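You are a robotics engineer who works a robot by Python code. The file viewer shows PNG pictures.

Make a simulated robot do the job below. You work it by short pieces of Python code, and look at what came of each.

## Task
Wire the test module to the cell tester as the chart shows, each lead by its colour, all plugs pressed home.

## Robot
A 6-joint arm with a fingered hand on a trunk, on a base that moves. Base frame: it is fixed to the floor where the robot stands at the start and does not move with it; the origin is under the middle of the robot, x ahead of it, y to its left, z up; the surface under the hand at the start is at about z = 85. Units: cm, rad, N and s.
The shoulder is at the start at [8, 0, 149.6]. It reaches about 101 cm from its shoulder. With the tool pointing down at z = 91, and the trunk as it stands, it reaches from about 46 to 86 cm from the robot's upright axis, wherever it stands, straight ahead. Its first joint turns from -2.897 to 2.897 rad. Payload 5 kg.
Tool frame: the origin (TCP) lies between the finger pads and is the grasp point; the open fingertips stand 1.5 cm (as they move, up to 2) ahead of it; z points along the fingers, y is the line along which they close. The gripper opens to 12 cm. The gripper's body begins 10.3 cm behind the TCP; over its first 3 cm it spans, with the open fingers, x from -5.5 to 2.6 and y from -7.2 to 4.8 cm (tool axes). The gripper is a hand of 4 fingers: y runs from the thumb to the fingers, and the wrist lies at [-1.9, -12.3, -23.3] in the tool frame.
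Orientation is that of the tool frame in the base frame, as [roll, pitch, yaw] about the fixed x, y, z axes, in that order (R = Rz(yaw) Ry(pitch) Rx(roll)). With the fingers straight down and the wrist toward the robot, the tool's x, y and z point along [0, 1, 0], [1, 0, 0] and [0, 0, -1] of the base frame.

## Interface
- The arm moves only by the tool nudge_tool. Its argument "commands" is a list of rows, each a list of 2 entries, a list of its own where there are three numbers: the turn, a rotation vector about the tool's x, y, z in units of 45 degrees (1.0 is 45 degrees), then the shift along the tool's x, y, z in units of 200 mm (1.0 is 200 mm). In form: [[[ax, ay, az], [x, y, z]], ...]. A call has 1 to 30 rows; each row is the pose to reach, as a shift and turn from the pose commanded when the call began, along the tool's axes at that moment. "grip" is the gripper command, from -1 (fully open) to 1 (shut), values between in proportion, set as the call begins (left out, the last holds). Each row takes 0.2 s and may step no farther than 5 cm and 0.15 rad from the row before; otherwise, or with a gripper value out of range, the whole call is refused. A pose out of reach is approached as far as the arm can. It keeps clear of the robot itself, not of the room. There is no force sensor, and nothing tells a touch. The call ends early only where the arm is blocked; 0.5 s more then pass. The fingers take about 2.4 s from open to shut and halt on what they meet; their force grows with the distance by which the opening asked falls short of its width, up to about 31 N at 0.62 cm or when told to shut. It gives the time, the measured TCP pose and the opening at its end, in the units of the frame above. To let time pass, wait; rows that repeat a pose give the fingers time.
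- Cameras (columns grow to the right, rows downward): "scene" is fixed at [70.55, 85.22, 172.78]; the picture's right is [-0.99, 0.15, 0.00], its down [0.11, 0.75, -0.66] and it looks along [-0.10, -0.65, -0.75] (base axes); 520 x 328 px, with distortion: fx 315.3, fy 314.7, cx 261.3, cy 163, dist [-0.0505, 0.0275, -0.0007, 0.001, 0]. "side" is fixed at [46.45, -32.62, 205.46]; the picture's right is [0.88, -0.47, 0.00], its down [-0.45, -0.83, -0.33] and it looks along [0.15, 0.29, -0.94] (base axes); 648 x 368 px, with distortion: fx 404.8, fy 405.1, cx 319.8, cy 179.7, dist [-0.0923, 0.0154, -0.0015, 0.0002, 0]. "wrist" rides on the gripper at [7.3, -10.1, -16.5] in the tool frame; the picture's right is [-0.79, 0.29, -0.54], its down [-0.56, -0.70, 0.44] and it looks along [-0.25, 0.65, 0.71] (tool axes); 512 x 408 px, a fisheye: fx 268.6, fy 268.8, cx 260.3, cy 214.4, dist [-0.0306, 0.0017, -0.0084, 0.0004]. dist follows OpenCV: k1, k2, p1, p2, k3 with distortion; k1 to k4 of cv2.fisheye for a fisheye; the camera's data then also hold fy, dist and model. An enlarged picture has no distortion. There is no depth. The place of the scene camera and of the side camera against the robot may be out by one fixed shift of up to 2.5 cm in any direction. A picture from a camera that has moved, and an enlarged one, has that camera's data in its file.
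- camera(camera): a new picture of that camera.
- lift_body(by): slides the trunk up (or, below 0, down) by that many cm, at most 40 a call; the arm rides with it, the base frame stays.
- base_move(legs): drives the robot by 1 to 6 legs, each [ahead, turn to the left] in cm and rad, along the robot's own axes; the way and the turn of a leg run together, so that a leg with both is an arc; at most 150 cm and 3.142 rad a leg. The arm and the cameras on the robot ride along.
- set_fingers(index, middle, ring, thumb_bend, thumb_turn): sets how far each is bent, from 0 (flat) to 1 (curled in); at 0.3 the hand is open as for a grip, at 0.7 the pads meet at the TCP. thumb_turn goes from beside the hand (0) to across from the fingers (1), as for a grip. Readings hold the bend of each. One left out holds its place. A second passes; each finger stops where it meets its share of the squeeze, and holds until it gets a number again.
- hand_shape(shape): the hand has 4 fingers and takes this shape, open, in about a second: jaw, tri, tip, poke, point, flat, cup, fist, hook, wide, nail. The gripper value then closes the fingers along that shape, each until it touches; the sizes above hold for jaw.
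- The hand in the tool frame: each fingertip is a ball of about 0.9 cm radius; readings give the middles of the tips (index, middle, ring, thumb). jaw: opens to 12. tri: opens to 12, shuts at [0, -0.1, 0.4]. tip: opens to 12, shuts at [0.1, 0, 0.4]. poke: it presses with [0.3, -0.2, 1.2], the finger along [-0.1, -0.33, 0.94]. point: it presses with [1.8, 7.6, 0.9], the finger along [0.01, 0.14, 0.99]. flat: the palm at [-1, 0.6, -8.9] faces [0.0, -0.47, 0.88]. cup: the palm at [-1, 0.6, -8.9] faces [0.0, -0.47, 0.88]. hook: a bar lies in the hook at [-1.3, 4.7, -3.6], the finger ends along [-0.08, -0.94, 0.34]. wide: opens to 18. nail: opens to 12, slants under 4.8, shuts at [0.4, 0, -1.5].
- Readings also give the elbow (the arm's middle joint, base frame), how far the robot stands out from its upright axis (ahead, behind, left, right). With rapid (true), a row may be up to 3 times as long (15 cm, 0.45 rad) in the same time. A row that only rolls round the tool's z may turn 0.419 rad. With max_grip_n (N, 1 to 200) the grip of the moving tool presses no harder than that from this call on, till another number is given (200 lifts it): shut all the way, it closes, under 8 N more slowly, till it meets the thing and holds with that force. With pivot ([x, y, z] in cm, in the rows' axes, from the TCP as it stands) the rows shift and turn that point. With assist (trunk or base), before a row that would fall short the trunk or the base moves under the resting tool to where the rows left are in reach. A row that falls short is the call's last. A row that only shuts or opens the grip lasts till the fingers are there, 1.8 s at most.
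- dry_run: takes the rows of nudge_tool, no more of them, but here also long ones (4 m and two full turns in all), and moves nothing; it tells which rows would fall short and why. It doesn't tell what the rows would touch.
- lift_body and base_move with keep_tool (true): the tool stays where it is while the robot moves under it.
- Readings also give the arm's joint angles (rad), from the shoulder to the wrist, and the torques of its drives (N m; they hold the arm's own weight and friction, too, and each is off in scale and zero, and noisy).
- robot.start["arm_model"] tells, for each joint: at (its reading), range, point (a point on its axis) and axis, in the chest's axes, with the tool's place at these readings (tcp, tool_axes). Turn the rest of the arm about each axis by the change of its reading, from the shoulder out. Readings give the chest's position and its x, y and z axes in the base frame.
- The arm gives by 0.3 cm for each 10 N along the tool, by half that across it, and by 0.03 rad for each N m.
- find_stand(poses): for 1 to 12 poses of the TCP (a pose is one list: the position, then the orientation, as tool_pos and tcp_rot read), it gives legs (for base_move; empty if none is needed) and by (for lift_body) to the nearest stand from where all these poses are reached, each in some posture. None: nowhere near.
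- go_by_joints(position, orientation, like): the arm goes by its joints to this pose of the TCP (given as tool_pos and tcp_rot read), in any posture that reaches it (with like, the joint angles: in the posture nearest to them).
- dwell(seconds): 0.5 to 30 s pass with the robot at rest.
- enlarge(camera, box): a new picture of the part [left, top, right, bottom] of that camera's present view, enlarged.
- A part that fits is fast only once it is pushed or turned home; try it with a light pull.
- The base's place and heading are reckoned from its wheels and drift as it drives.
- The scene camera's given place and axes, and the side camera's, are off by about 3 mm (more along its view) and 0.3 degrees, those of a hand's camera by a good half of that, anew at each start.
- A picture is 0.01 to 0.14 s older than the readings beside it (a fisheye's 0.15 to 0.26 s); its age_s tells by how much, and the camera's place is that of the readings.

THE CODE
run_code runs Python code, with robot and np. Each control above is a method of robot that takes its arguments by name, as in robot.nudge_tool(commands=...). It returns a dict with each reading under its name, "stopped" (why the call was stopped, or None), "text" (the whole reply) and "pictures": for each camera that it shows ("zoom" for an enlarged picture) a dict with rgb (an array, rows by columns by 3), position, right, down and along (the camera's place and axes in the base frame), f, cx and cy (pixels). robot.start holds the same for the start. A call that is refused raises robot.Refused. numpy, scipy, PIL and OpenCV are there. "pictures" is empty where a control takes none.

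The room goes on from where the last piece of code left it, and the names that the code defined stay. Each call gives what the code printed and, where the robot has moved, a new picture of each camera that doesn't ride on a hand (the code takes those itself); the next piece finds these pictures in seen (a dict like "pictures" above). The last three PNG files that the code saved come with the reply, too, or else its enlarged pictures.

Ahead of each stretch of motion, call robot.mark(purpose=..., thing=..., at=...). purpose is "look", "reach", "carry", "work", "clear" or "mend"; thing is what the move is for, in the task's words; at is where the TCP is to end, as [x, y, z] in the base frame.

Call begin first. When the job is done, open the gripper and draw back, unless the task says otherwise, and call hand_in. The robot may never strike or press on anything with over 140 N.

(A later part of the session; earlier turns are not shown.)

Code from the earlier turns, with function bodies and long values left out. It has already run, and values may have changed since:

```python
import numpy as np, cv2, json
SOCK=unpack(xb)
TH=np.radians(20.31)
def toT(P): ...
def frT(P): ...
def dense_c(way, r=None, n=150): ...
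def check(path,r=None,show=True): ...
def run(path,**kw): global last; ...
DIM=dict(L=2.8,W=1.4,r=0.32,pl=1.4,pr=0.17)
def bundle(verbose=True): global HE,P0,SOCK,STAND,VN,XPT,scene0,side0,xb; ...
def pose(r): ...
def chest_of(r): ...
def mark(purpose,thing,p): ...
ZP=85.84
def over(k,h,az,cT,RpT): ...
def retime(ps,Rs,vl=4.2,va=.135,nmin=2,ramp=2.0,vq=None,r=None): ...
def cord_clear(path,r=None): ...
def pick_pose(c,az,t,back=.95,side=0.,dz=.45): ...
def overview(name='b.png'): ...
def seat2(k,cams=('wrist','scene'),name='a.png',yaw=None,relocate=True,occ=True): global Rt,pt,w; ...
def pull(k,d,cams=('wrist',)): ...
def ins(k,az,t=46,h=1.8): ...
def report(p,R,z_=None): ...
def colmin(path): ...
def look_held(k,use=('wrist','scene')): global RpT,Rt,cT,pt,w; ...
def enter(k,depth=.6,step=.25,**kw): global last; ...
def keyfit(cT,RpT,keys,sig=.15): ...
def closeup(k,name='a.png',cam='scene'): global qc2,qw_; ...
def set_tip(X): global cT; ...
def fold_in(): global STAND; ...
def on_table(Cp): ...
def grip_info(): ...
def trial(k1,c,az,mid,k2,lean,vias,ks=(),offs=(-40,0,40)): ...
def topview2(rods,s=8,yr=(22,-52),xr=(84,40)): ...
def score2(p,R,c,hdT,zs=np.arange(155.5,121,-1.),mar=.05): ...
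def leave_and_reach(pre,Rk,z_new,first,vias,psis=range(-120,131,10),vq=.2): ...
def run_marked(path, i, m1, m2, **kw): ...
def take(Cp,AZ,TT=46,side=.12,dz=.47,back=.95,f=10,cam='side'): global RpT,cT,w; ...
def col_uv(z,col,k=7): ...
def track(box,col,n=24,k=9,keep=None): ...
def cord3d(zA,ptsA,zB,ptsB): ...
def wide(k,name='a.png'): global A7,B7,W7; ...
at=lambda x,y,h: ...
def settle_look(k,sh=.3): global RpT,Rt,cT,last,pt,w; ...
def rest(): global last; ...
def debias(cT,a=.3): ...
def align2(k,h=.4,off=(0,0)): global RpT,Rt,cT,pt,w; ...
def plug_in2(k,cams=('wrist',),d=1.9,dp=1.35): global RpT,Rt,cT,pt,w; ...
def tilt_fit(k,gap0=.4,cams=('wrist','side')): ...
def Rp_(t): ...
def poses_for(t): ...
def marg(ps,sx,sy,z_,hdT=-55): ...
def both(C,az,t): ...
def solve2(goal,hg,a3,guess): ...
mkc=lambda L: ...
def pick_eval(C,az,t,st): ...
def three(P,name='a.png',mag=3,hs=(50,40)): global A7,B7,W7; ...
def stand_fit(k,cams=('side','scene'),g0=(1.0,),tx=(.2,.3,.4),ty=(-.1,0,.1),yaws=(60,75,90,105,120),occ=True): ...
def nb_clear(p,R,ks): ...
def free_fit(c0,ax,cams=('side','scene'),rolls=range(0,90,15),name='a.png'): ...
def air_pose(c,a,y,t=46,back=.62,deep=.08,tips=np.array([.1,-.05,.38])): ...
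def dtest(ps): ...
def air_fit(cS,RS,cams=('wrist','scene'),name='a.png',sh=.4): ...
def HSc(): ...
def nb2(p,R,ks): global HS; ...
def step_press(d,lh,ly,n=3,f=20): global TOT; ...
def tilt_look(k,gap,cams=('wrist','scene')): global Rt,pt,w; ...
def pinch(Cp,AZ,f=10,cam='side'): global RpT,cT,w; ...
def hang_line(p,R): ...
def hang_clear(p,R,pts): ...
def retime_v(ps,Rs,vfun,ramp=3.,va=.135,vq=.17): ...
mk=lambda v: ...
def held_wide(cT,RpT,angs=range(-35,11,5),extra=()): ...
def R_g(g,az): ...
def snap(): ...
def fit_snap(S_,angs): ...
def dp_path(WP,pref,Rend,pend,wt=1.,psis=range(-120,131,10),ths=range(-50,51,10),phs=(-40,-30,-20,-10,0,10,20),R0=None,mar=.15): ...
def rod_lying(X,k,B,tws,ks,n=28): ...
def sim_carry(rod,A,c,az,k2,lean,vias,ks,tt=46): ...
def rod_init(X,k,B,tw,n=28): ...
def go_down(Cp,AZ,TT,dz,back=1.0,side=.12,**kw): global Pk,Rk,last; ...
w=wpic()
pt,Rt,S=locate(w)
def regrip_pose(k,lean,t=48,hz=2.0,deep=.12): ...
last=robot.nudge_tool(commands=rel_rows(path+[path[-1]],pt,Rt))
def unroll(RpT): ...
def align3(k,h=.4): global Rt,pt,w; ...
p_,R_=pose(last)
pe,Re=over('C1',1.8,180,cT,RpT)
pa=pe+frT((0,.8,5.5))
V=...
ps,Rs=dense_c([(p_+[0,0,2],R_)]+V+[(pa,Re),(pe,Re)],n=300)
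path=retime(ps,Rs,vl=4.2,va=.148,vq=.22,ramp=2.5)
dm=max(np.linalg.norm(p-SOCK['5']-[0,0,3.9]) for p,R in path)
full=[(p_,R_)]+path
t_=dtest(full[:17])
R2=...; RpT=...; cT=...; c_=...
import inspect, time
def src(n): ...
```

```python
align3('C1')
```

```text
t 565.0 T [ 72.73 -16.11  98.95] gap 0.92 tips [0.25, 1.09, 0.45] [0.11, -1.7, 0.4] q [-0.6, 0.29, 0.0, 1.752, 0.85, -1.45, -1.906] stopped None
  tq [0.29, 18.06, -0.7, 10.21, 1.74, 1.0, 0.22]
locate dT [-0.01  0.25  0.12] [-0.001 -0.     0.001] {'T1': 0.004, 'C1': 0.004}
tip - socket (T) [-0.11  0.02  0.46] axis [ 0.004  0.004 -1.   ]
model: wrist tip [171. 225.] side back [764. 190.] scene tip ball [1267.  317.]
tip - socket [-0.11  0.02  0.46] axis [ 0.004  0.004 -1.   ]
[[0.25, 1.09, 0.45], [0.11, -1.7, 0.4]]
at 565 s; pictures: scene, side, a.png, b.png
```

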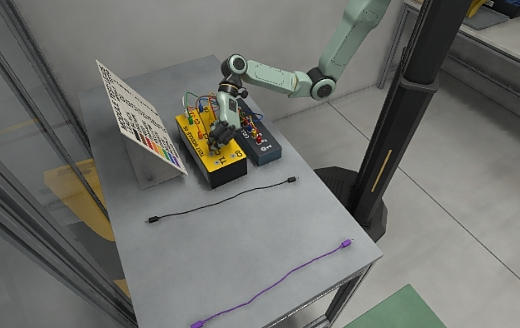

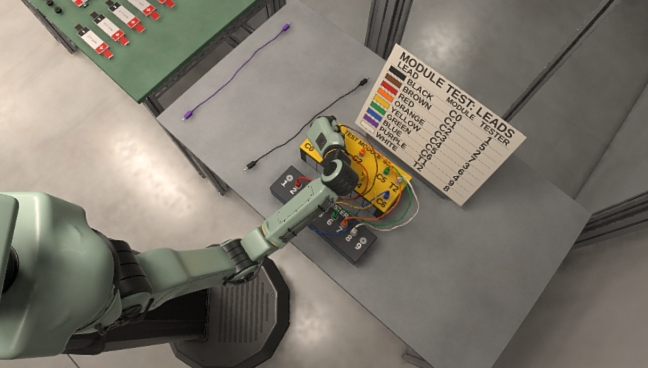

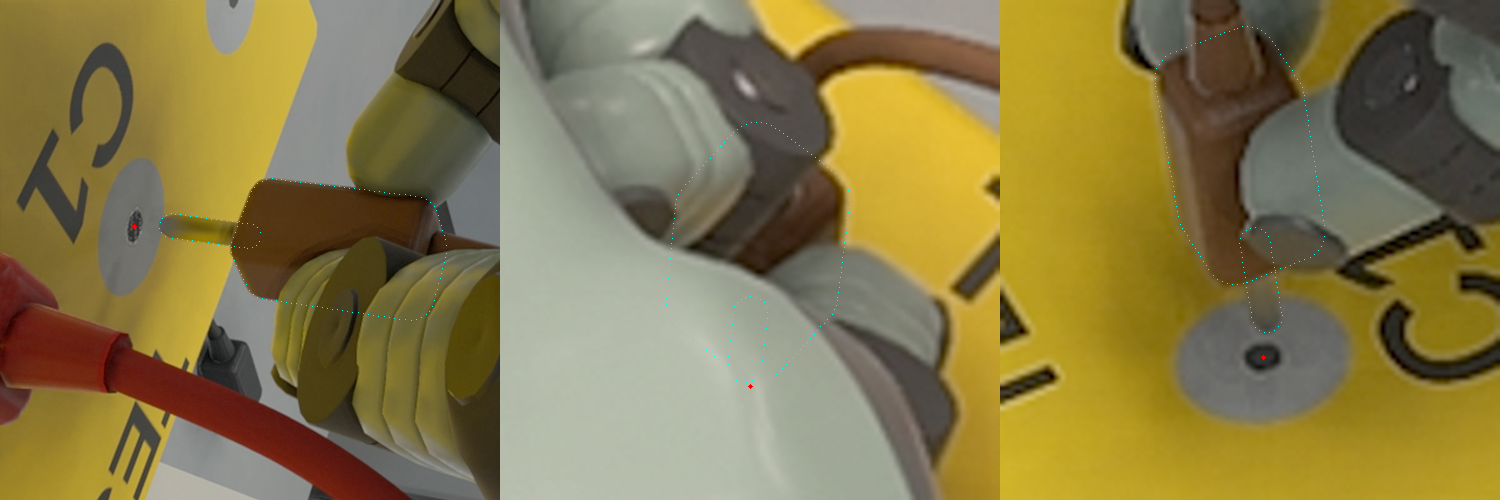

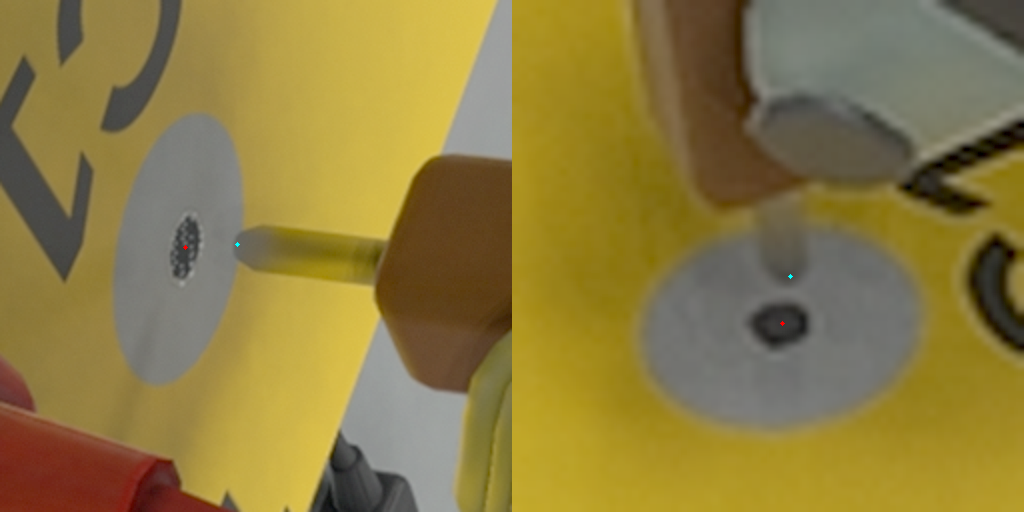

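```python
enter('C1',.7); TOT=np.zeros(3); step_press(.45,-.12,-.14,f=15); tilt_look('C1',.65,('wrist','scene'))
```

```text
t 567.5 T [ 72.72 -16.14  98.17] gap 1.01 tips [0.25, 1.09, 0.45] [0.11, -1.7, 0.4] q [-0.604, 0.286, 0.0, 1.733, 0.843, -1.433, -1.925] stopped None
t 568.5 T [ 72.95 -16.14  97.58] gap 0.8 tips [0.2, 1.23, 0.51] [0.12, -1.36, 0.33] q [-0.602, 0.286, 0.0, 1.717, 0.846, -1.426, -1.936] stopped None
  tq [0.97, 15.62, -0.65, 7.49, 0.73, 0.73, 0.17]
[0.92, 15.57, -0.64, 7.68, 0.65, 0.65, 0.22] [[0.2, 1.23, 0.51], [0.12, -1.36, 0.33]]
gap 0.60 yaw 92 top leans (x,y) 0.041 0.020 shift [-0.   -0.01] rms 0.43
tip - socket [ 0.06 -0.09 -0.88] axis [ 0.001 -0.003 -1.   ]
at 569 s; pictures: scene, side, a.png, b.png
```

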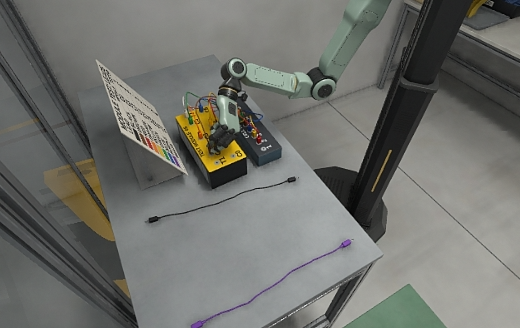

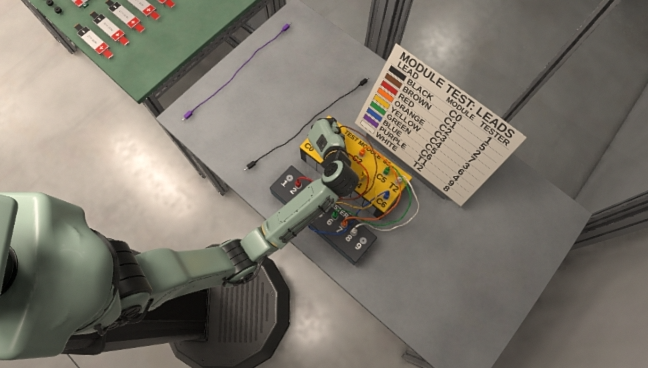

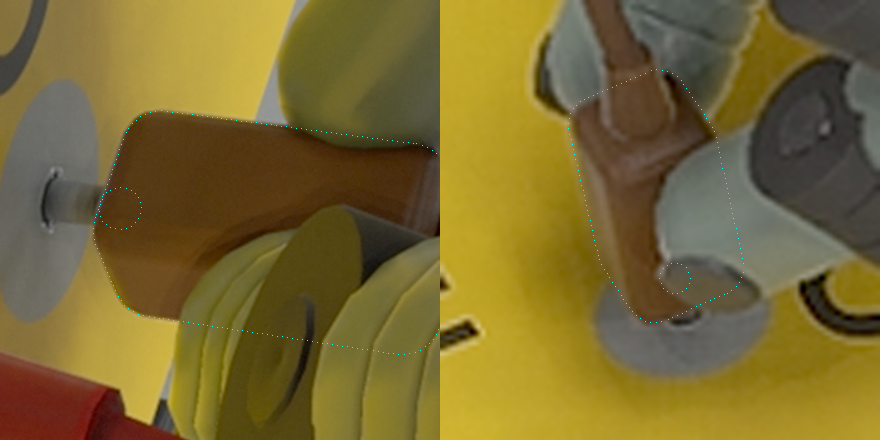

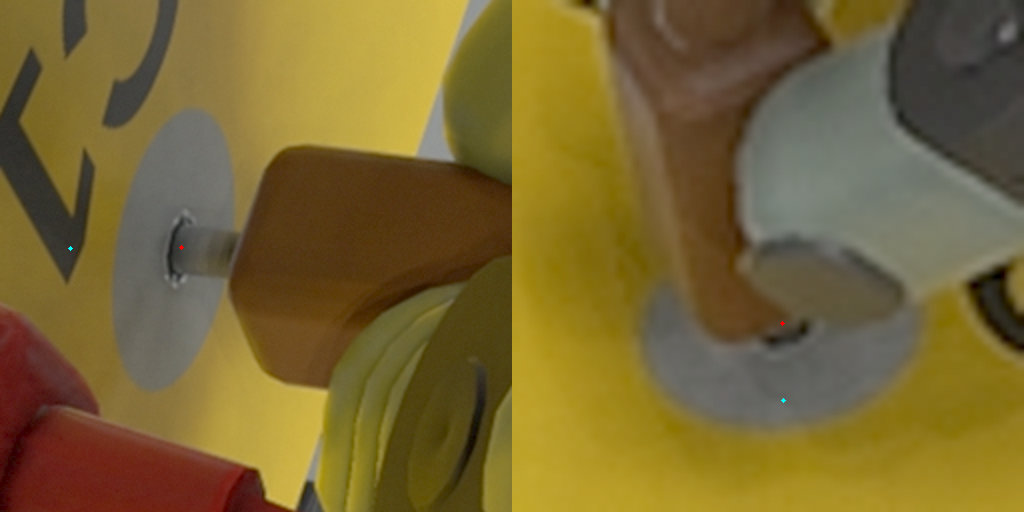

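```python
step_press(1.4,-.17,-.15,n=5,f=17); g=seat2('C1',('wrist',))
if g[0]<.08:
    PRESSED=TOT; pull('C1',1.3,('wrist',))
```

```text
t 570.4 T [ 72.75 -16.26  96.9 ] gap 0.86 tips [0.2, 1.23, 0.51] [-0.01, -1.38, 0.25] q [-0.6, 0.281, 0.0, 1.696, 0.855, -1.408, -1.96] stopped None
  tq [1.85, 10.5, -0.76, 3.31, -1.22, 0.09, 0.23]
[1.52, 11.07, -0.72, 3.44, -1.22, 0.1, 0.32] [[0.2, 1.23, 0.51], [-0.01, -1.38, 0.25]]
seat C1 wrist gap 0.01 yaw 93 rms 0.53 score 0.99
t 572.2 T [ 72.79 -16.09  97.17] gap 0.81 tips [0.21, 1.18, 0.5] [0.07, -1.51, 0.4] q [-0.604, 0.281, 0.0, 1.714, 0.845, -1.422, -1.939] stopped None
  tq [-0.46, 20.96, -0.65, 11.7, 2.49, 1.64, 0.04]
seat C1 wrist gap -0.02 yaw 93 rms 0.50 score 0.99
at 572 s; pictures: scene, side, a.png
```

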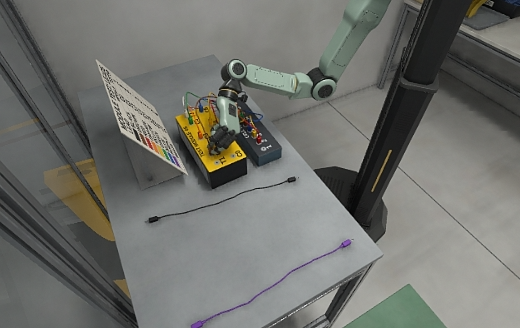

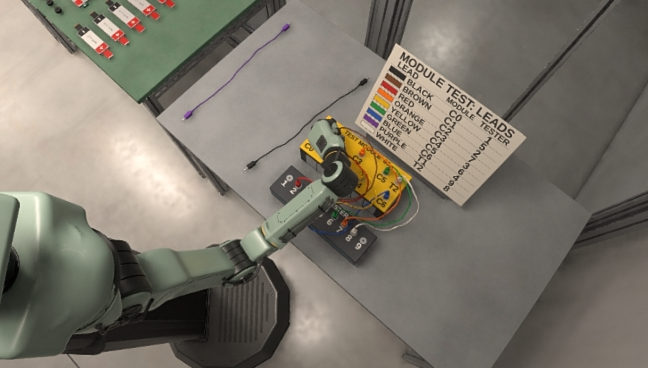

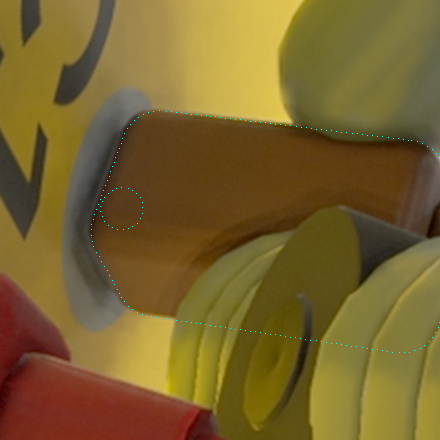

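```python
fold_in()
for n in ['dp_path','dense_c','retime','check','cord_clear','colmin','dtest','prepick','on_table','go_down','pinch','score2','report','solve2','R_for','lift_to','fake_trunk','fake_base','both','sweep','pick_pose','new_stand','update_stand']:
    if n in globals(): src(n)
```

```text
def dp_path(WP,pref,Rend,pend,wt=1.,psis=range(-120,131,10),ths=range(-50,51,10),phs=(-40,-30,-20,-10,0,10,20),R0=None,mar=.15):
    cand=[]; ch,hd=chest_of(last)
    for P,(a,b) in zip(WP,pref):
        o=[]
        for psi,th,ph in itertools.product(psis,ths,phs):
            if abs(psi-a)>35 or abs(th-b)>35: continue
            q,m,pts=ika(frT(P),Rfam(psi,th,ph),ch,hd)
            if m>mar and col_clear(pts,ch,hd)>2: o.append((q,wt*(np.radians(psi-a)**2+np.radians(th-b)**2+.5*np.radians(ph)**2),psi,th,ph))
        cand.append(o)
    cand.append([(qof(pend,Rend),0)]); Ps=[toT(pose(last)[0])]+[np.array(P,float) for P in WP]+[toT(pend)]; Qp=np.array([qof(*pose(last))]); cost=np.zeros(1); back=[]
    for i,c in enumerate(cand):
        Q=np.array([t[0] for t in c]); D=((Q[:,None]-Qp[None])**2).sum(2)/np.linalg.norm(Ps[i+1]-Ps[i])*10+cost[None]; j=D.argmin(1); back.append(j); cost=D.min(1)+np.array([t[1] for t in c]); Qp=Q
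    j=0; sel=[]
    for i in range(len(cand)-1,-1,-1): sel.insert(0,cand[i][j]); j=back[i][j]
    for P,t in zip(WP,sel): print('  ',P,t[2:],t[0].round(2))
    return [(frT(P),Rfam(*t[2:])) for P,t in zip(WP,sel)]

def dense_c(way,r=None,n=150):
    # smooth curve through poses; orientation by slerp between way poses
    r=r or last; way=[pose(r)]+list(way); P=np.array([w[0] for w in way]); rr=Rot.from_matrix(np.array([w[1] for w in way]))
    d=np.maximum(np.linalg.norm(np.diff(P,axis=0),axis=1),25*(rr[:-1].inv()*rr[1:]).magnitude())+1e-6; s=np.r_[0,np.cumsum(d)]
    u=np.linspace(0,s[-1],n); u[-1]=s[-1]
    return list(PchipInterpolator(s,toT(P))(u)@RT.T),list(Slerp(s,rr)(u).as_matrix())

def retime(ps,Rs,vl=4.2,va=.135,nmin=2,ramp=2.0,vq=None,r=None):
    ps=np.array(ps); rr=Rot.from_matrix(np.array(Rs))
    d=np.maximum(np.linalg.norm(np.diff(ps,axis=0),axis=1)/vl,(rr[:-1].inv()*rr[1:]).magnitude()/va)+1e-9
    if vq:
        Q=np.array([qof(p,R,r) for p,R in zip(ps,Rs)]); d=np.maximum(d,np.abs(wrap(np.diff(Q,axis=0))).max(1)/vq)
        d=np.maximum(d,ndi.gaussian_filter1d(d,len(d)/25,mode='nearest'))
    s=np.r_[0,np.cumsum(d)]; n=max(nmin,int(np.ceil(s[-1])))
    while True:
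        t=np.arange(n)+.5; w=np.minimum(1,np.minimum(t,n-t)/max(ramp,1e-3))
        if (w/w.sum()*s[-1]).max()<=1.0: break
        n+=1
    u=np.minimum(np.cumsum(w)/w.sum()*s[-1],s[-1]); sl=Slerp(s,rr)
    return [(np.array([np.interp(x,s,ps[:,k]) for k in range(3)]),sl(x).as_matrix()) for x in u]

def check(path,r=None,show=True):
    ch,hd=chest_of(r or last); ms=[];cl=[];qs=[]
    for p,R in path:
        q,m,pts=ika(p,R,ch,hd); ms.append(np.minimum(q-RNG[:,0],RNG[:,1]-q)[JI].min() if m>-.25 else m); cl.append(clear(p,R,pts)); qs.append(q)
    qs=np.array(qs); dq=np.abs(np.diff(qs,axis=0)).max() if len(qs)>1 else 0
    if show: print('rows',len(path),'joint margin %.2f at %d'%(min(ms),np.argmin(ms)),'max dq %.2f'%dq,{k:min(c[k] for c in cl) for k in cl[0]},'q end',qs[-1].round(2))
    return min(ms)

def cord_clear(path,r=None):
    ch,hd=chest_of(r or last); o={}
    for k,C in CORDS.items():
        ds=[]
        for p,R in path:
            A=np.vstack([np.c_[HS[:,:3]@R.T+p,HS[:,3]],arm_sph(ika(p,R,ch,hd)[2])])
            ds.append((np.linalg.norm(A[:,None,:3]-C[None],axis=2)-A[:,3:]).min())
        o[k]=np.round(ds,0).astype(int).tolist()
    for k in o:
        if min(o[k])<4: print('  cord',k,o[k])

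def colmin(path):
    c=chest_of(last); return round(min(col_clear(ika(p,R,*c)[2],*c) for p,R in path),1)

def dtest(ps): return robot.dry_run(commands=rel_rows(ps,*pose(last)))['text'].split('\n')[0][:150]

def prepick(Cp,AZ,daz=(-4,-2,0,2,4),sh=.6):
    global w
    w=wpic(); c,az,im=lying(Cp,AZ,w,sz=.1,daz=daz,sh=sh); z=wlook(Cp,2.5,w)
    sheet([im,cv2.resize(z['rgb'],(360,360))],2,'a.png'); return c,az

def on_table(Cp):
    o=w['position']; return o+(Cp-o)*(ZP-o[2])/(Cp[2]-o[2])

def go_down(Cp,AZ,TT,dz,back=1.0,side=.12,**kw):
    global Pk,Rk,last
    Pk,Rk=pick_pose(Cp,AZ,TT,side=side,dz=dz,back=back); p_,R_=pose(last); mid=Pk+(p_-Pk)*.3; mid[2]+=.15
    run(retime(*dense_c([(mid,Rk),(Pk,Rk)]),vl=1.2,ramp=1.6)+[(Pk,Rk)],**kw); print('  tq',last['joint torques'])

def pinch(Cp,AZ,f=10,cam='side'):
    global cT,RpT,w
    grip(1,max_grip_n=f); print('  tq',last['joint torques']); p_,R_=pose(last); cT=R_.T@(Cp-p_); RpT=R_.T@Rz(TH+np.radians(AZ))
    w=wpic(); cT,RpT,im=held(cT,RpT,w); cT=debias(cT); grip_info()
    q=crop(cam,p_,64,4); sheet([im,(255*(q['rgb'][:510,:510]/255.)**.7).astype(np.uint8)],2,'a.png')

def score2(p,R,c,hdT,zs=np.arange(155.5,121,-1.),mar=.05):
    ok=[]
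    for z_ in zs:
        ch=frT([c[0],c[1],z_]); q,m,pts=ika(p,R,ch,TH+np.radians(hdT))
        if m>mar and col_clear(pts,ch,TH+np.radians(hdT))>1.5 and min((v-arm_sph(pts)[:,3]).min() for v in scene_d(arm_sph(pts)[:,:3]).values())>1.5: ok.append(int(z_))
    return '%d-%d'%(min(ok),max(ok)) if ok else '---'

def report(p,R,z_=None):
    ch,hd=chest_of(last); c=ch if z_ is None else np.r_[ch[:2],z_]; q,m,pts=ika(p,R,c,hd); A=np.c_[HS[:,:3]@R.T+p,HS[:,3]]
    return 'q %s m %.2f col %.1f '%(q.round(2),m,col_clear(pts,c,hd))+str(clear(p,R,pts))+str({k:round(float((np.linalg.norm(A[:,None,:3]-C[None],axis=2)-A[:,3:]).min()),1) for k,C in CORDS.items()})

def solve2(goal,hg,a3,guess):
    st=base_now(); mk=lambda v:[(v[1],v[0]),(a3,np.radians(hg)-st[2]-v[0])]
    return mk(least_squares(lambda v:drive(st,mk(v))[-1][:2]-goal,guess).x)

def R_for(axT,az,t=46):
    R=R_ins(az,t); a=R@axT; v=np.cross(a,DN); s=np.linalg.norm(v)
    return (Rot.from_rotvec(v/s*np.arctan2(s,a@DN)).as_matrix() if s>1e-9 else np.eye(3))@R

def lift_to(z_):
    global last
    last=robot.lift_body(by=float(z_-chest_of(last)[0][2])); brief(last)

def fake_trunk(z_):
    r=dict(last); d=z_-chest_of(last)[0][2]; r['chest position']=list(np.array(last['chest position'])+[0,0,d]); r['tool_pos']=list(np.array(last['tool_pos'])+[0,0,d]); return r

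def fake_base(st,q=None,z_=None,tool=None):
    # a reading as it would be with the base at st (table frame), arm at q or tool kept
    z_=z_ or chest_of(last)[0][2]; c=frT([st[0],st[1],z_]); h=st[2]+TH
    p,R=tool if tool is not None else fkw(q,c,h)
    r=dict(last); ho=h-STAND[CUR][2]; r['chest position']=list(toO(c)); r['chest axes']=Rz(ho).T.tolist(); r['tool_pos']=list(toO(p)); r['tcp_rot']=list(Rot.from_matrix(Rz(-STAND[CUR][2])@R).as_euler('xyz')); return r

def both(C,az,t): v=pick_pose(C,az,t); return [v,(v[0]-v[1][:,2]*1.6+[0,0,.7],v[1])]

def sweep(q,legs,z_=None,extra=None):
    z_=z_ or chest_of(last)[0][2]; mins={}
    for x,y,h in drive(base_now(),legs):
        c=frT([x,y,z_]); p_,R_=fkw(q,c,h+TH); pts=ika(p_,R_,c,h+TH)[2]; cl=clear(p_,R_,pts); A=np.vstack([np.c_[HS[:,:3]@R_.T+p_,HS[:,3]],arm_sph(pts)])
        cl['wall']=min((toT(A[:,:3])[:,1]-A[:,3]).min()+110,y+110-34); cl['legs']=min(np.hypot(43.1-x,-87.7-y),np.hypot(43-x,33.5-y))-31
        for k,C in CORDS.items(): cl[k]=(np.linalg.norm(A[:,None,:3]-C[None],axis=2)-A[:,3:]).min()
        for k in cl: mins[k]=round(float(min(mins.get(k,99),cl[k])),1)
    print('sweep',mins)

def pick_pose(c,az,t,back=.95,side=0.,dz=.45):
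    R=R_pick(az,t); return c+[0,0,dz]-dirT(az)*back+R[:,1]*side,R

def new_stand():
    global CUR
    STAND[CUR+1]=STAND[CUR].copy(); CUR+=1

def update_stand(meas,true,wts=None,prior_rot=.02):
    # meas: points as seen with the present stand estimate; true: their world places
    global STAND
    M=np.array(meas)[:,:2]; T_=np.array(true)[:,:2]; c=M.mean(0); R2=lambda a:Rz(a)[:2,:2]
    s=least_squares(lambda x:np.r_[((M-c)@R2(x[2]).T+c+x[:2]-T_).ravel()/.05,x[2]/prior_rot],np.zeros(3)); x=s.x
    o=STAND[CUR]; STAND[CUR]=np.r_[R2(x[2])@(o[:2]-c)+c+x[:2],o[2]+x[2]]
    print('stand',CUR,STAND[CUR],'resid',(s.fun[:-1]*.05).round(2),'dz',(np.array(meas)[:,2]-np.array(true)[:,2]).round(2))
at 572 s; pictures: none, as the robot has not moved
```

```python
import types
fn=[(k,str(inspect.signature(v))) for k,v in globals().items() if isinstance(v,types.FunctionType) and v.__globals__ is globals()]
print('; '.join(k+s for k,s in fn))
print({k:v for k,v in XPT.items()})
print({k:toT(v).round(2).tolist() for k,v in SOCK.items()})
print(DIM)
```

```text
); qof(p, R, r=None); via(P, qa, qb, psis, ths, phs=(-30, -15, 0, 15, 30), f=0.5, r=None, mar=0.1, show=3); drag(free, path, L=48.3); show_path(path, ax=None, st=2); Rfam(psi, th, ph=0); socket_rays(w, keys=None, rad=22); locate(w, verbose=True); at_pose(z, p_, R_); held2(cT, RpT, pt, Rt, w, keys=(), quiet=False, ysig=0.2); upright(Rt, RpT); move_true(pt, Rt, p1, R1, vl=0.7, va=0.06, **kw); survey(k, name='a.png', refit=True); refit_held(cT, RpT, pt, Rt, w, sh=0.3); push(k, depth, lat=True, step=0.3, **kw); down(d, step=0.3, **kw); shiftW(vs, **kw); seat_pose(k, gap, yaw); seat(k, name='a.png', yaw=None, up=3, half=130, relocate=True); release(k, offs, g=0.52, vl=3.0); epi(z1, pts1, z2, pts2); lying6(X, az, cams=('side', 'scene'),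 w=None, rolls=(-40, -20, 0, 20), daz=range(-8, 9, 4), sh=0.5, name='a.png', pit=(0,)); cord_clear(path, r=None); plan_j(qs, vq=0.2, r=None, ax=None, show=False, **kw); prepick(Cp, AZ, daz=(-4, -2, 0, 2, 4), sh=0.6); take(Cp, AZ, TT=46, side=0.12, dz=0.47, back=0.95, f=10, cam='side'); first_look(k, wide=True); resample(P, n); u_(a); end_sock(k, h); end_lying(c, az); end_held(p, R, cT, RpT); hand_obs(p, R); plug_obs(ks); densify(path, n=2); follow(rod, A, path, cT, RpT, ks=(), n=2); draw_rods(rods, pics, name, cols=((255, 0, 0), (0, 255, 0), (255, 0, 255), (0, 255, 255), (255, 128, 0))); misfit(X); held_obs(p, R, cT, RpT); tips_obs(p, R); all_obs(p, R, cT, RpT, ks=()); topview(rods, name, labels=None, s=11, extra=None); rod_step(s, A, B, obs=None, it=25, fr=0.003, outer=2, visc=0.0001); arch(col, tw, lean=0.0, gj=5, n=24, steps=14); rod_from(X, n, gj=5, th=0.0); settle(rod, A, B, obs=None, n=8); overview(name='b.png'); show_held(k); fit_multi(cT, RpT, use=('wrist', 'scene'), keys=(), sh=0.7, rolls=(-12, 0, 12), lead=None); align(k, h=0.3, use=('wrist', 'scene')); enter(k, depth=0.6, step=0.25, **kw); relook(k, use=('wrist', 'scene')); hy(); press(d=1.55, lh=-0.27, ly=-0.12, n=6, f=22); seat2(k, cams=('wrist', 'scene'), name='a.png', yaw=None, relocate=True, occ=True); pull(k, d, cams=('wrist',)); col_clear(pts, ch, hd); score(p, R, c, hdT, zs=array([155.3, 152.3, 149.3, 146.3, 143.3, 140.3, 137.3, 134.3, 131.3, 128.3, 125.3])); ins(k, az, t=46, h=1.8); base_now(); solve_legs(goal, hg, a1, a3, guess); sweep(q, legs, z_=None, extra=None); update_stand(meas, true, wts=None, prior_rot=0.02); new_stand(); ov_s(pts); ov_c(pts); fit_cord(X, A, B, traces, n=24); laid(k, c, az, mid, n=24); sim_second(k1, c, az, mid, k2, lean, vias, offs=(-40, 0, 40), ks=()); trunk_for(poses, zs=array([155.3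, 154.8, 154.3, 153.8, 153.3, 152.8, 152.3, 151.8, 151.3, 150.8, 150.3, 149.8, 149.3, 148.8, 148.3, 147.8, 147.3, 146.8, 146.3, 145.8,
       145.3, 144.8, 144.3, 143.8, 143.3, 142.8, 142.3, 141.8, 141.3, 140.8, 140.3, 139.8, 139.3, 138.8, 138.3, 137.8, 137.3, 136.8, 136.3, 135.8,
       135.3, 134.8, 134.3, 133.8, 133.3, 132.8, 132.3, 131.8, 131.3, 130.8, 130.3, 129.8, 129.3, 128.8, 128.3, 127.8, 127.3, 126.8, 126.3, 125.8,
       125.3, 124.8, 124.3, 123.8, 123.3, 122.8, 122.3])); lift_to(z_); prepose(Pk, Rk); feas(P, psis, ths, phs=(0,), z_=None, top=4); report(p, R, z_=None); qv_(P, psi, th, ph=0); colmin(path); look_held(k, use=('wrist', 'scene')); plug_in(k, use=('wrist', 'scene'), cams=('wrist', 'scene'), d=1.9); fake_trunk(z_); reach_with_trunk(pre, Rk, z_new, vias); carry_plan(k, lean, vias, h=1.6, lift=(-1.5, 0, 4), app=(0, -2, 4.5), psis=range(-120, 131, 10)); aligned(k, tol=0.22); src(n); orthoT(cam, z=85.4, xr=(35, 115), yr=(-95, 42), s=9); fake_base(st, q=None, z_=None, tool=None); two_views(cam='scene', name='a.png'); ballfit(z, C, pts); rs_(d); hang_at(us, uc); green_uv(z); blue_rod(); sim_ins(rod, A, B, k, lean, vias, ks, cT, RpT, ret=((-5, 0, 6),)); rod_fit(X, k1, k2, tws, ks=(), show=True); right_area(name='a.png'); zv(path, n=3, r=None); swing(box=[140, 55, 200, 115], n=24); up2(z, P, half, k); keyfit(cT, RpT, keys, sig=0.15); closeup(k, name='a.png', cam='scene'); set_tip(X); fold_in(); on_table(Cp); grip_info(); trial(k1, c, az, mid, k2, lean, vias, ks=(), offs=(-40, 0, 40)); topview2(rods, s=8, yr=(22, -52), xr=(84, 40)); score2(p, R, c, hdT, zs=array([155.5, 154.5, 153.5, 152.5, 151.5, 150.5, 149.5, 148.5, 147.5, 146.5, 145.5, 144.5, 143.5, 142.5, 141.5, 140.5, 139.5, 138.5, 137.5, 136.5,
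       135.5, 134.5, 133.5, 132.5, 131.5, 130.5, 129.5, 128.5, 127.5, 126.5, 125.5, 124.5, 123.5, 122.5, 121.5]), mar=0.05); leave_and_reach(pre, Rk, z_new, first, vias, psis=range(-120, 131, 10), vq=0.2); run_marked(path, i, m1, m2, **kw); col_uv(z, col, k=7); track(box, col, n=24, k=9, keep=None); cord3d(zA, ptsA, zB, ptsB); wide(k, name='a.png'); at(x, y, h); settle_look(k, sh=0.3); rest(); debias(cT, a=0.3); align2(k, h=0.4, off=(0, 0)); plug_in2(k, cams=('wrist',), d=1.9, dp=1.35); tilt_fit(k, gap0=0.4, cams=('wrist', 'side')); Rp_(t); poses_for(t); marg(ps, sx, sy, z_, hdT=-55); both(C, az, t); solve2(goal, hg, a3, guess); mkc(L); pick_eval(C, az, t, st); three(P, name='a.png', mag=3, hs=(50, 40)); stand_fit(k, cams=('side', 'scene'), g0=(1.0,), tx=(0.2, 0.3, 0.4), ty=(-0.1, 0, 0.1), yaws=(60, 75, 90, 105, 120), occ=True); nb_clear(p, R, ks); free_fit(c0, ax, cams=('side', 'scene'), rolls=range(0, 90, 15), name='a.png'); air_pose(c, a, y, t=46, back=0.62, deep=0.08, tips=array([ 0.1 , -0.05,  0.38])); dtest(ps); air_fit(cS, RS, cams=('wrist', 'scene'), name='a.png', sh=0.4); HSc(); nb2(p, R, ks); step_press(d, lh, ly, n=3, f=20); tilt_look(k, gap, cams=('wrist', 'scene')); go_down(Cp, AZ, TT, dz, back=1.0, side=0.12, **kw); pinch(Cp, AZ, f=10, cam='side'); hang_line(p, R); hang_clear(p, R, pts); retime_v(ps, Rs, vfun, ramp=3.0, va=0.135, vq=0.17); mk(v); held_wide(cT, RpT, angs=range(-35, 11, 5), extra=()); R_g(g, az); snap(); fit_snap(S_, angs); dp_path(WP, pref, Rend, pend, wt=1.0, psis=range(-120, 131, 10), ths=range(-50, 51, 10), phs=(-40, -30, -20, -10, 0, 10, 20), R0=None, mar=0.15); rod_lying(X, k, B, tws, ks, n=28); sim_carry(rod, A, c, az, k2, lean, vias, ks, tt=46); rod_init(X, k, B, tw, n=28); regrip_pose(k, lean, t=48, hz=2.0, deep=0.12); unroll(RpT); align3(k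, h=0.4)
{'T1': array([72.734, 14.459, 94.782]), 'C1': array([74.409, 10.282, 94.782]), 'C0': array([67.17 , 12.209, 94.782]), 'C2': array([70.553,  3.86 , 94.782]), 'C3': array([77.796,  1.944, 94.782]), 'C4': array([73.918, -4.461, 94.782]), 'C5': array([81.173, -6.405, 94.782]), 'T2': array([ 82.859, -10.574,  94.782]), 'C6': array([ 77.3  , -12.815,  94.782]), '1': array([55.898,  6.766, 90.982]), '2': array([57.15 ,  3.391, 90.982]), '3': array([58.402,  0.016, 90.982]), '4': array([59.654, -3.358, 90.982]), '5': array([60.907, -6.733, 90.982]), '6': array([ 62.159, -10.107,  90.982]), '7': array([ 63.411, -13.482,  90.982]), '8': array([ 64.663, -16.857,  90.982]), '9': array([ 65.915, -20.231,  90.982]), 'blue_n': array([ 67.612, -39.928,  85.838]), 'brown_n': array([ 69.545, -43.371,  85.824]), 'yellow_n': array([ 70.106, -49.508,  85.838]), 'red_n': array([38.59 , 38.117, 85.838]), 'orange_n': array([38.195, 32.525, 85.838]), 'purple_n': array([36.305, 44.765, 85.838]), 'red_f': array([84.886, 51.499, 85.838]), 'orange_f': array([80.6  , 55.065, 85.838]), 'green_l': array([100.227,  29.047,  85.838]), 'purple_f': array([81.376, 61.894, 85.84 ]), 'black_f': array([94.83 , 27.847, 85.84 ]), 'brown_f': array([116.268, -31.695,  85.839]), 'yellow_f': array([116.452, -36.411,  85.839])}
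{'T1': [73.23, -11.69, 94.78], 'C1': [73.35, -16.18, 94.78], 'C0': [67.23, -11.86, 94.78], 'C2': [67.53, -20.83, 94.78], 'C3': [73.63, -25.18, 94.78], 'C4': [67.77, -29.84, 94.78], 'C5': [73.9, -34.18, 94.78], 'T2': [74.04, -38.68, 94.78], 'C6': [68.05, -38.85, 94.78], '1': [54.77, -13.06, 90.98], '2': [54.77, -16.66, 90.98], '3': [54.78, -20.26, 90.98], '4': [54.78, -23.86, 90.98], '5': [54.78, -27.45, 90.98], '6': [54.79, -31.05, 90.98], '7': [54.79, -34.65, 90.98], '8': [54.79, -38.25, 90.98], '9': [54.79, -41.85, 90.98]}
{'L': 2.8, 'W': 1.4, 'r': 0.32, 'pl': 1.4, 'pr': 0.17}
at 572 s; pictures: none, as the robot has not moved
```

```python
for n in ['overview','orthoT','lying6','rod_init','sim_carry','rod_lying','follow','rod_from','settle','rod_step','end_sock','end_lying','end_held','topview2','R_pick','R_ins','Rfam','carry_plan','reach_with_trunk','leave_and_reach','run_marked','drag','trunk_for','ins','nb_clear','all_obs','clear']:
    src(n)
overview()
```

```text
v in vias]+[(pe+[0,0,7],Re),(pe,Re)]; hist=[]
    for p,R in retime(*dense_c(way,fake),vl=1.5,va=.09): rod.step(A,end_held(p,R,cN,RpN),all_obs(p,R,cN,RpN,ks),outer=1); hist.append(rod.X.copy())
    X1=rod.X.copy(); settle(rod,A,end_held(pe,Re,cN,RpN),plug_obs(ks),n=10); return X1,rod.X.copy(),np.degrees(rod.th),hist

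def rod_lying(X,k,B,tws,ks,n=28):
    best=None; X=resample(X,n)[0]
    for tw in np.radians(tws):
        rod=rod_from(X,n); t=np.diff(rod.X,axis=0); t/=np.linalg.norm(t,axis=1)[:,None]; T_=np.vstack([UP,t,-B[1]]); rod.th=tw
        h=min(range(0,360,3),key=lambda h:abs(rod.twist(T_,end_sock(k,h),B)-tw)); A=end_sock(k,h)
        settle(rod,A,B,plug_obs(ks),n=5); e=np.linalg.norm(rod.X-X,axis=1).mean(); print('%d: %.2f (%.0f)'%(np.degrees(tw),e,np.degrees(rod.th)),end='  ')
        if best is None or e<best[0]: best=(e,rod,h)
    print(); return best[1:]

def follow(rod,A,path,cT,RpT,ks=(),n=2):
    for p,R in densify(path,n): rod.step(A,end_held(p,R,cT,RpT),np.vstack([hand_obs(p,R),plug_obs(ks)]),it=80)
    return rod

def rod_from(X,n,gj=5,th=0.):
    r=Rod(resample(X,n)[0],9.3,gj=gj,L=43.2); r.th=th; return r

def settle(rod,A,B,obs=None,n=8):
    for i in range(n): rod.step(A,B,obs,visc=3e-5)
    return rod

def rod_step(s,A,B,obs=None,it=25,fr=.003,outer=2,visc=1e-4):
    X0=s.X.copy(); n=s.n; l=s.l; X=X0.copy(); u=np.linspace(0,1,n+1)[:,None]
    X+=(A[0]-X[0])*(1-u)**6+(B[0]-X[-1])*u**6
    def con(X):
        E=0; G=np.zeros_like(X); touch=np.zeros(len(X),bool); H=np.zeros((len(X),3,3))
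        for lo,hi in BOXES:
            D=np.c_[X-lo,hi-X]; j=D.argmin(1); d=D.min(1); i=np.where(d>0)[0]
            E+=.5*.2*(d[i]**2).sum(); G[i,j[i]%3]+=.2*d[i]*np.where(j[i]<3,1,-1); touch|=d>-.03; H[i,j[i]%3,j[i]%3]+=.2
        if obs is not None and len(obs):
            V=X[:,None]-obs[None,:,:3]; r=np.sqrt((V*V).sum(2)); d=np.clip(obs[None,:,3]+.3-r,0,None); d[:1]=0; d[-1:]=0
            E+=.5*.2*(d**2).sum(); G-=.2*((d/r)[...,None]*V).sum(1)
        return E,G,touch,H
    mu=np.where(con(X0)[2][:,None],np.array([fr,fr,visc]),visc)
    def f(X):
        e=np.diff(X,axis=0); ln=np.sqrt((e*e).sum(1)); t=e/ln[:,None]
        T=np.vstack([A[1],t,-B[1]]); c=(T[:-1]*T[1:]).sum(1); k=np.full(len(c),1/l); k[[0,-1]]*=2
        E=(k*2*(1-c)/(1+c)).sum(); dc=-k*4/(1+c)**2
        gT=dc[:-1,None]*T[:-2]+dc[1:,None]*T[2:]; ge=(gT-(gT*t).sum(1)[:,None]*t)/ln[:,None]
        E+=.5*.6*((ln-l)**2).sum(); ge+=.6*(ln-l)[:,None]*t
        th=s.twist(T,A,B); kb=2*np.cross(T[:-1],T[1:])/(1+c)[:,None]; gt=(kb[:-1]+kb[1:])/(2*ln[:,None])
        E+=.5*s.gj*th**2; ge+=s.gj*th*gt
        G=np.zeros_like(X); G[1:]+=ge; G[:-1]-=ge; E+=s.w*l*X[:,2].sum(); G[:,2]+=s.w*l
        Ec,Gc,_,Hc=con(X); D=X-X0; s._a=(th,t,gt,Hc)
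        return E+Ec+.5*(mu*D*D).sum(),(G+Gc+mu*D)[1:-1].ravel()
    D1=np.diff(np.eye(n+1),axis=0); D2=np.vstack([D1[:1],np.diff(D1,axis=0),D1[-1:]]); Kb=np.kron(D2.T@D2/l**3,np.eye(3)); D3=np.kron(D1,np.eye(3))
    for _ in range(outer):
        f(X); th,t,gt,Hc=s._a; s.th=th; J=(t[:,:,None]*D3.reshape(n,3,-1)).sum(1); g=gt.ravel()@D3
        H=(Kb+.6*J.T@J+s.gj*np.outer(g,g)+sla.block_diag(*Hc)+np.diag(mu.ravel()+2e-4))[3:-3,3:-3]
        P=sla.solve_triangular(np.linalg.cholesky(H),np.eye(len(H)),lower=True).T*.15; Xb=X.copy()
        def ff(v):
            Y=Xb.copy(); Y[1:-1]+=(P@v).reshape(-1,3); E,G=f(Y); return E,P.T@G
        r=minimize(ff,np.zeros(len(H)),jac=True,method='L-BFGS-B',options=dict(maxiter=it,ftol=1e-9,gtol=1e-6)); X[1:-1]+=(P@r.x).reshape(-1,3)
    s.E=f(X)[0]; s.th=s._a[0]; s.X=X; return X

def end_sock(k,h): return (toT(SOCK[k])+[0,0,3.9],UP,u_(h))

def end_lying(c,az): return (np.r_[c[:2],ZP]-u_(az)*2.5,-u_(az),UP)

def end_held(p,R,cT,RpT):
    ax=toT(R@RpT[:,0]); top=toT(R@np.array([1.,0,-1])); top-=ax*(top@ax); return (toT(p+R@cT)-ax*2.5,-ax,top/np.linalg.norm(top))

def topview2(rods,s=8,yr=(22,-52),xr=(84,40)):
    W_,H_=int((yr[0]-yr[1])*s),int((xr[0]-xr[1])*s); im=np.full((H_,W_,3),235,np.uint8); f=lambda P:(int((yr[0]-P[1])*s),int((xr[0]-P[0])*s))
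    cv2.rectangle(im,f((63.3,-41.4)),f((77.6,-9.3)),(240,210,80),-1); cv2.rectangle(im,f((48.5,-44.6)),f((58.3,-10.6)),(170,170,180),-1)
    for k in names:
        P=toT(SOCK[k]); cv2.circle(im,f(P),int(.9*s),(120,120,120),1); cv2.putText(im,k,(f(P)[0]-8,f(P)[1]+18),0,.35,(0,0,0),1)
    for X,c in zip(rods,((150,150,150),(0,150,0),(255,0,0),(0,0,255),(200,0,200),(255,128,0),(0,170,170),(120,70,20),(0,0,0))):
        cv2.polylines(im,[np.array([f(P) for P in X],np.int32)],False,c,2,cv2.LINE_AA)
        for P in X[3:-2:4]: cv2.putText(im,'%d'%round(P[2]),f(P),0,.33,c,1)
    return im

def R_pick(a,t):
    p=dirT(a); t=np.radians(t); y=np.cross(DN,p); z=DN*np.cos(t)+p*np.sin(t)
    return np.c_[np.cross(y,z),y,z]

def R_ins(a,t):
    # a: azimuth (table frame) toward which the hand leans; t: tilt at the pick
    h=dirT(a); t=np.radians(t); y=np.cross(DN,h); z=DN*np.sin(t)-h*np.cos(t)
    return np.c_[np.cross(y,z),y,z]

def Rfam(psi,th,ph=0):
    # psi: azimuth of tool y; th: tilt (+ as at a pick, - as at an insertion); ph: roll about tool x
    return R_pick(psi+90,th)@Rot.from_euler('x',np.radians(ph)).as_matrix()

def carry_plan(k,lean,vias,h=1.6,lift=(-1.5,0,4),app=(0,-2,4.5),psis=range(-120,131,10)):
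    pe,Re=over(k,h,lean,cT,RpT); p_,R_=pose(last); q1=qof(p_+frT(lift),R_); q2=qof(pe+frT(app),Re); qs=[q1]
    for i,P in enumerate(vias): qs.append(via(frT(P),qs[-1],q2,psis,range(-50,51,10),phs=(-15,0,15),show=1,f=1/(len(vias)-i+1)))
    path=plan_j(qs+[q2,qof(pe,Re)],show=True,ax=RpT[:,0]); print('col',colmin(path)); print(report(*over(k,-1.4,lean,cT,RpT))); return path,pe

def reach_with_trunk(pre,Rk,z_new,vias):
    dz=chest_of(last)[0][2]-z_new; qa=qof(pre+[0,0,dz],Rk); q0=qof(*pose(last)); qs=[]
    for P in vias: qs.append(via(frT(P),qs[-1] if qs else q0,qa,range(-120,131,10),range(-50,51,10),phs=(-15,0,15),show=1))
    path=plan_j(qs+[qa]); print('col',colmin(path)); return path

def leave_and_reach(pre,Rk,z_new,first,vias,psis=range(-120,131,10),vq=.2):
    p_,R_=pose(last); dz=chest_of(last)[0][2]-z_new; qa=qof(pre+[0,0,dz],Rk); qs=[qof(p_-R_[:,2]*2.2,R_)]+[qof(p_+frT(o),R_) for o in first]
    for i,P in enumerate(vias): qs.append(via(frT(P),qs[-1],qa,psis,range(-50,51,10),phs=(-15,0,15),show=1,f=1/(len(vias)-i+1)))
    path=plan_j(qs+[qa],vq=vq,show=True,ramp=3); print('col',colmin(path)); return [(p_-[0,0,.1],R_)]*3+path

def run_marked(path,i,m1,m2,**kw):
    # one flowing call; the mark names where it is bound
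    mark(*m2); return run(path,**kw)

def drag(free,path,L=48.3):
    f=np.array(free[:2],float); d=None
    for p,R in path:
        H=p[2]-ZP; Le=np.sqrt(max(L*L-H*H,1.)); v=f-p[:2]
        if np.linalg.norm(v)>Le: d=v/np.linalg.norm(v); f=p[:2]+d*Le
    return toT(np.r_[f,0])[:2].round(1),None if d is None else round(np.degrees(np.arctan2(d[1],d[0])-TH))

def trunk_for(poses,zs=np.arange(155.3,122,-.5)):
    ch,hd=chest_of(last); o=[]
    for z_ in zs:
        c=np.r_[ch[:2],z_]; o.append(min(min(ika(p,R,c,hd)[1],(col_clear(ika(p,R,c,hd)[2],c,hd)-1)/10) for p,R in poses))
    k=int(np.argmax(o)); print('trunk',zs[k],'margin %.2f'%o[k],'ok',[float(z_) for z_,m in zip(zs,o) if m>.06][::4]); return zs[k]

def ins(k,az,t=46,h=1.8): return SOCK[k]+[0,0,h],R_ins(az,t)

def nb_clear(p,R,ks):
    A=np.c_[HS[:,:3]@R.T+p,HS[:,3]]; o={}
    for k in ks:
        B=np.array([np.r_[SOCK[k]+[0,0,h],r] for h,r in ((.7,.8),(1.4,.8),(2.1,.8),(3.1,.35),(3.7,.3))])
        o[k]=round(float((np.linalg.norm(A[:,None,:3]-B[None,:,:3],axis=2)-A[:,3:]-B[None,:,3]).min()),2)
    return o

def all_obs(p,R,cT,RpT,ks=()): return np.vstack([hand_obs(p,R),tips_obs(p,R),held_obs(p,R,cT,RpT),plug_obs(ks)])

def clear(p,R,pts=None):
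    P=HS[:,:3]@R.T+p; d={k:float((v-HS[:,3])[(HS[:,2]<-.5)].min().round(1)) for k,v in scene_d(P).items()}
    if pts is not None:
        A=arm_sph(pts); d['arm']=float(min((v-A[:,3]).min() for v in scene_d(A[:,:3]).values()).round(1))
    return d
at 572 s; pictures: b.png
```

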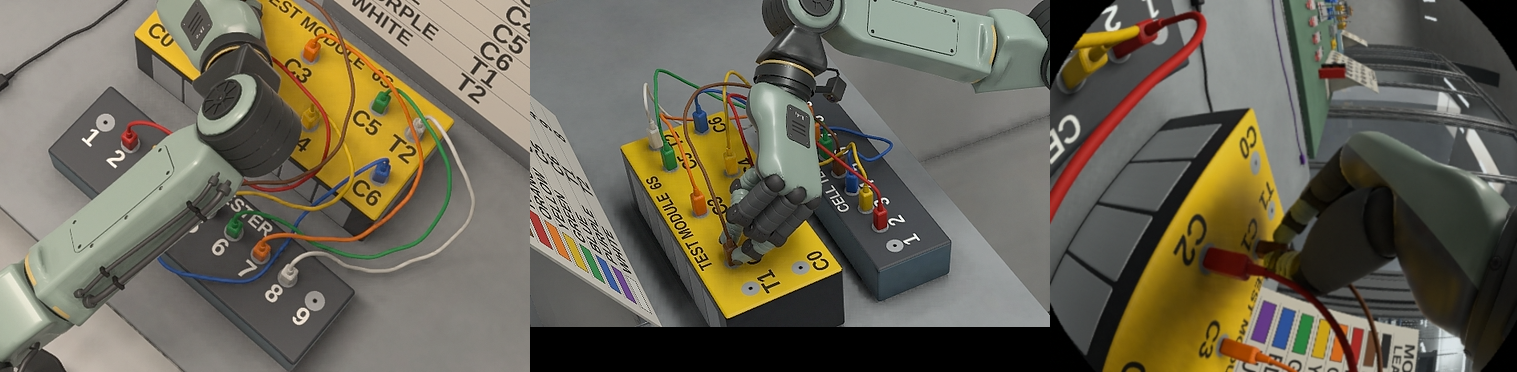

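```python
ch,hd=chest_of(last); cA=toT(ch)[:2]; hA=np.degrees(hd-TH); print(cA,hA,ch[2])
for nm,P,az in (('black_n',(50.94,.6),172),('black_f',(98.6,-6.8),-9),('bf2',(92,-5),5),('bf3',(88,0),20),('bf4',(85,5),30),('purple_n',(49.6,29.4),181),('purple_f',(97.8,29.8),0),('pf2',(90,18),55),('pf3',(80,21),70),('pf4',(85,19),40)):
    C=frT([P[0],P[1],ZP]); print(nm,{t:score2(*pick_pose(C,az,t),cA,hA) for t in (35,37,39,41,43,46,48)})
for k in ('1','C0','T1','9'):
    for t in (38,46):
        print(k,t,{l:score2(*ins(k,l,t,2.5),cA,hA) for l in (60,80,100,120,140,160,180,200,220)})
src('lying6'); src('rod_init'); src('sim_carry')
```

```text
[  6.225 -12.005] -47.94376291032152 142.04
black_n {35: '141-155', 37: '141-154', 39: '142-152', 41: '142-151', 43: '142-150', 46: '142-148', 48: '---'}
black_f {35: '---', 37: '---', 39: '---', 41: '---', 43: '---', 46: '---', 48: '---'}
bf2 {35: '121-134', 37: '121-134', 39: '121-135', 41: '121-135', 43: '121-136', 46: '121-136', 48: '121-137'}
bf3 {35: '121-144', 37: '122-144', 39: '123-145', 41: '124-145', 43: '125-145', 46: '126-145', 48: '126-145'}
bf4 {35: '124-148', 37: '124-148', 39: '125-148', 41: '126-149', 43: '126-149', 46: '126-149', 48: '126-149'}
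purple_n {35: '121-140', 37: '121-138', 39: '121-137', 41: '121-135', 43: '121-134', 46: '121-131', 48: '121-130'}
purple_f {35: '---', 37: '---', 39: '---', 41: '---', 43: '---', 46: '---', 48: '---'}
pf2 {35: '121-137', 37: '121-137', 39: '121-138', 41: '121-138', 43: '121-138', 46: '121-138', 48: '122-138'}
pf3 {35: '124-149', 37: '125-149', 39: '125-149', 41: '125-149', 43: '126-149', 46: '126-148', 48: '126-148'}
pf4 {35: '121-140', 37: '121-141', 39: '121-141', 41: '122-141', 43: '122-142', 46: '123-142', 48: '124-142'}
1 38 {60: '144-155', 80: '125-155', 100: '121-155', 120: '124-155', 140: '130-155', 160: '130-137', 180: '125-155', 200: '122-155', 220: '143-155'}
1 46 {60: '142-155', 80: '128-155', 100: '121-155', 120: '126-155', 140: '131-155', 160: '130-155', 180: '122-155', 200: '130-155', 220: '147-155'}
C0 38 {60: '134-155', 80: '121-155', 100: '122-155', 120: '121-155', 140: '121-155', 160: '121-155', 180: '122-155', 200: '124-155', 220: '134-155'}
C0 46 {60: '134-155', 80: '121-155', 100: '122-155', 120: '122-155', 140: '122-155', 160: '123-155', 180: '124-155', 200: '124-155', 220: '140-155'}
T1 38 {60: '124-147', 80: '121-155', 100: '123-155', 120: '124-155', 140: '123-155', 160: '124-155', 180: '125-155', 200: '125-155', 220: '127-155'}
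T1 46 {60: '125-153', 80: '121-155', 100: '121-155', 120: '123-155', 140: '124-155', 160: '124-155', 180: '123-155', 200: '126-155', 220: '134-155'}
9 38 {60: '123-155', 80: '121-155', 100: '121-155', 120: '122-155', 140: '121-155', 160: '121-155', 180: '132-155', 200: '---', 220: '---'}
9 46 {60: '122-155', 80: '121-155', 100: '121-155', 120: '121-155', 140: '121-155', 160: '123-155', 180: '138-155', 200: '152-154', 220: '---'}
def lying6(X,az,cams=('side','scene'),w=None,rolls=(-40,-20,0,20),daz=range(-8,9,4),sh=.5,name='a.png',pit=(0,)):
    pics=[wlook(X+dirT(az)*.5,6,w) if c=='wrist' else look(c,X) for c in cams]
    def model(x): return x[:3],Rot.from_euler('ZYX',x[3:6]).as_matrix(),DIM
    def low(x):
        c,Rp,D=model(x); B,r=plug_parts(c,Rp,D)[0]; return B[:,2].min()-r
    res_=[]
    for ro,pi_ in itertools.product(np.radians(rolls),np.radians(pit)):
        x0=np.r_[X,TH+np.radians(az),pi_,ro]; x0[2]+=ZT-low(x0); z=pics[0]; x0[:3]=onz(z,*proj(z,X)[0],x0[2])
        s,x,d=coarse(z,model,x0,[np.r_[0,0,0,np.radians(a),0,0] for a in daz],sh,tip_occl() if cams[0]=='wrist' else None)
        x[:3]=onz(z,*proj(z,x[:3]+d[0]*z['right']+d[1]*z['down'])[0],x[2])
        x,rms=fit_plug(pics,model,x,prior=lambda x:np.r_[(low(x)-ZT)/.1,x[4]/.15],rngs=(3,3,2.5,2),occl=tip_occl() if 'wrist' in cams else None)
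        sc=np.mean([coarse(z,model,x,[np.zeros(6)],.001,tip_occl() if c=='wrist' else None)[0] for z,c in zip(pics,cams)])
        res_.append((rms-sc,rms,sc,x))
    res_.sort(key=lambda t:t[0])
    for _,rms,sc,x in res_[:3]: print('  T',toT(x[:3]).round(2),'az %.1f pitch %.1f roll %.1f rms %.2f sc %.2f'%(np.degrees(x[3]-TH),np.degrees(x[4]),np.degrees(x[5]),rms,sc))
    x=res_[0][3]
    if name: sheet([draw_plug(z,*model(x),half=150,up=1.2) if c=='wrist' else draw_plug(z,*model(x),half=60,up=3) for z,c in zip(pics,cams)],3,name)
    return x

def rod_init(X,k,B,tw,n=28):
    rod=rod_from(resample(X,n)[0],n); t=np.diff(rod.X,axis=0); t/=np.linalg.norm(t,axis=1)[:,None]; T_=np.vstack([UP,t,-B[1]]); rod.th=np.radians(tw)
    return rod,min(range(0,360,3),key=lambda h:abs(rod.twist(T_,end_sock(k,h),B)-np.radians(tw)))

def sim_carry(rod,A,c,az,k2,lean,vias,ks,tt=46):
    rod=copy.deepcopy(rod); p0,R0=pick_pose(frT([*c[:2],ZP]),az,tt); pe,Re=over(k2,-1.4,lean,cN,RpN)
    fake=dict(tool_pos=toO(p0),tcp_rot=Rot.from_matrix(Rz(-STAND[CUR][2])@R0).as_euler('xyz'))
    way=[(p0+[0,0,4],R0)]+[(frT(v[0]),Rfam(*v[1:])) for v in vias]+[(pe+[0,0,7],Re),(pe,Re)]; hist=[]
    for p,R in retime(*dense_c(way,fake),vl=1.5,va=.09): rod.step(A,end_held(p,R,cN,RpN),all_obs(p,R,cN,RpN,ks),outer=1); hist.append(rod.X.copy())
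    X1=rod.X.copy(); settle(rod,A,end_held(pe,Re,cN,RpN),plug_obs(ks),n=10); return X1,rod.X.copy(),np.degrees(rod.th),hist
at 572 s; pictures: none, as the robot has not moved
```

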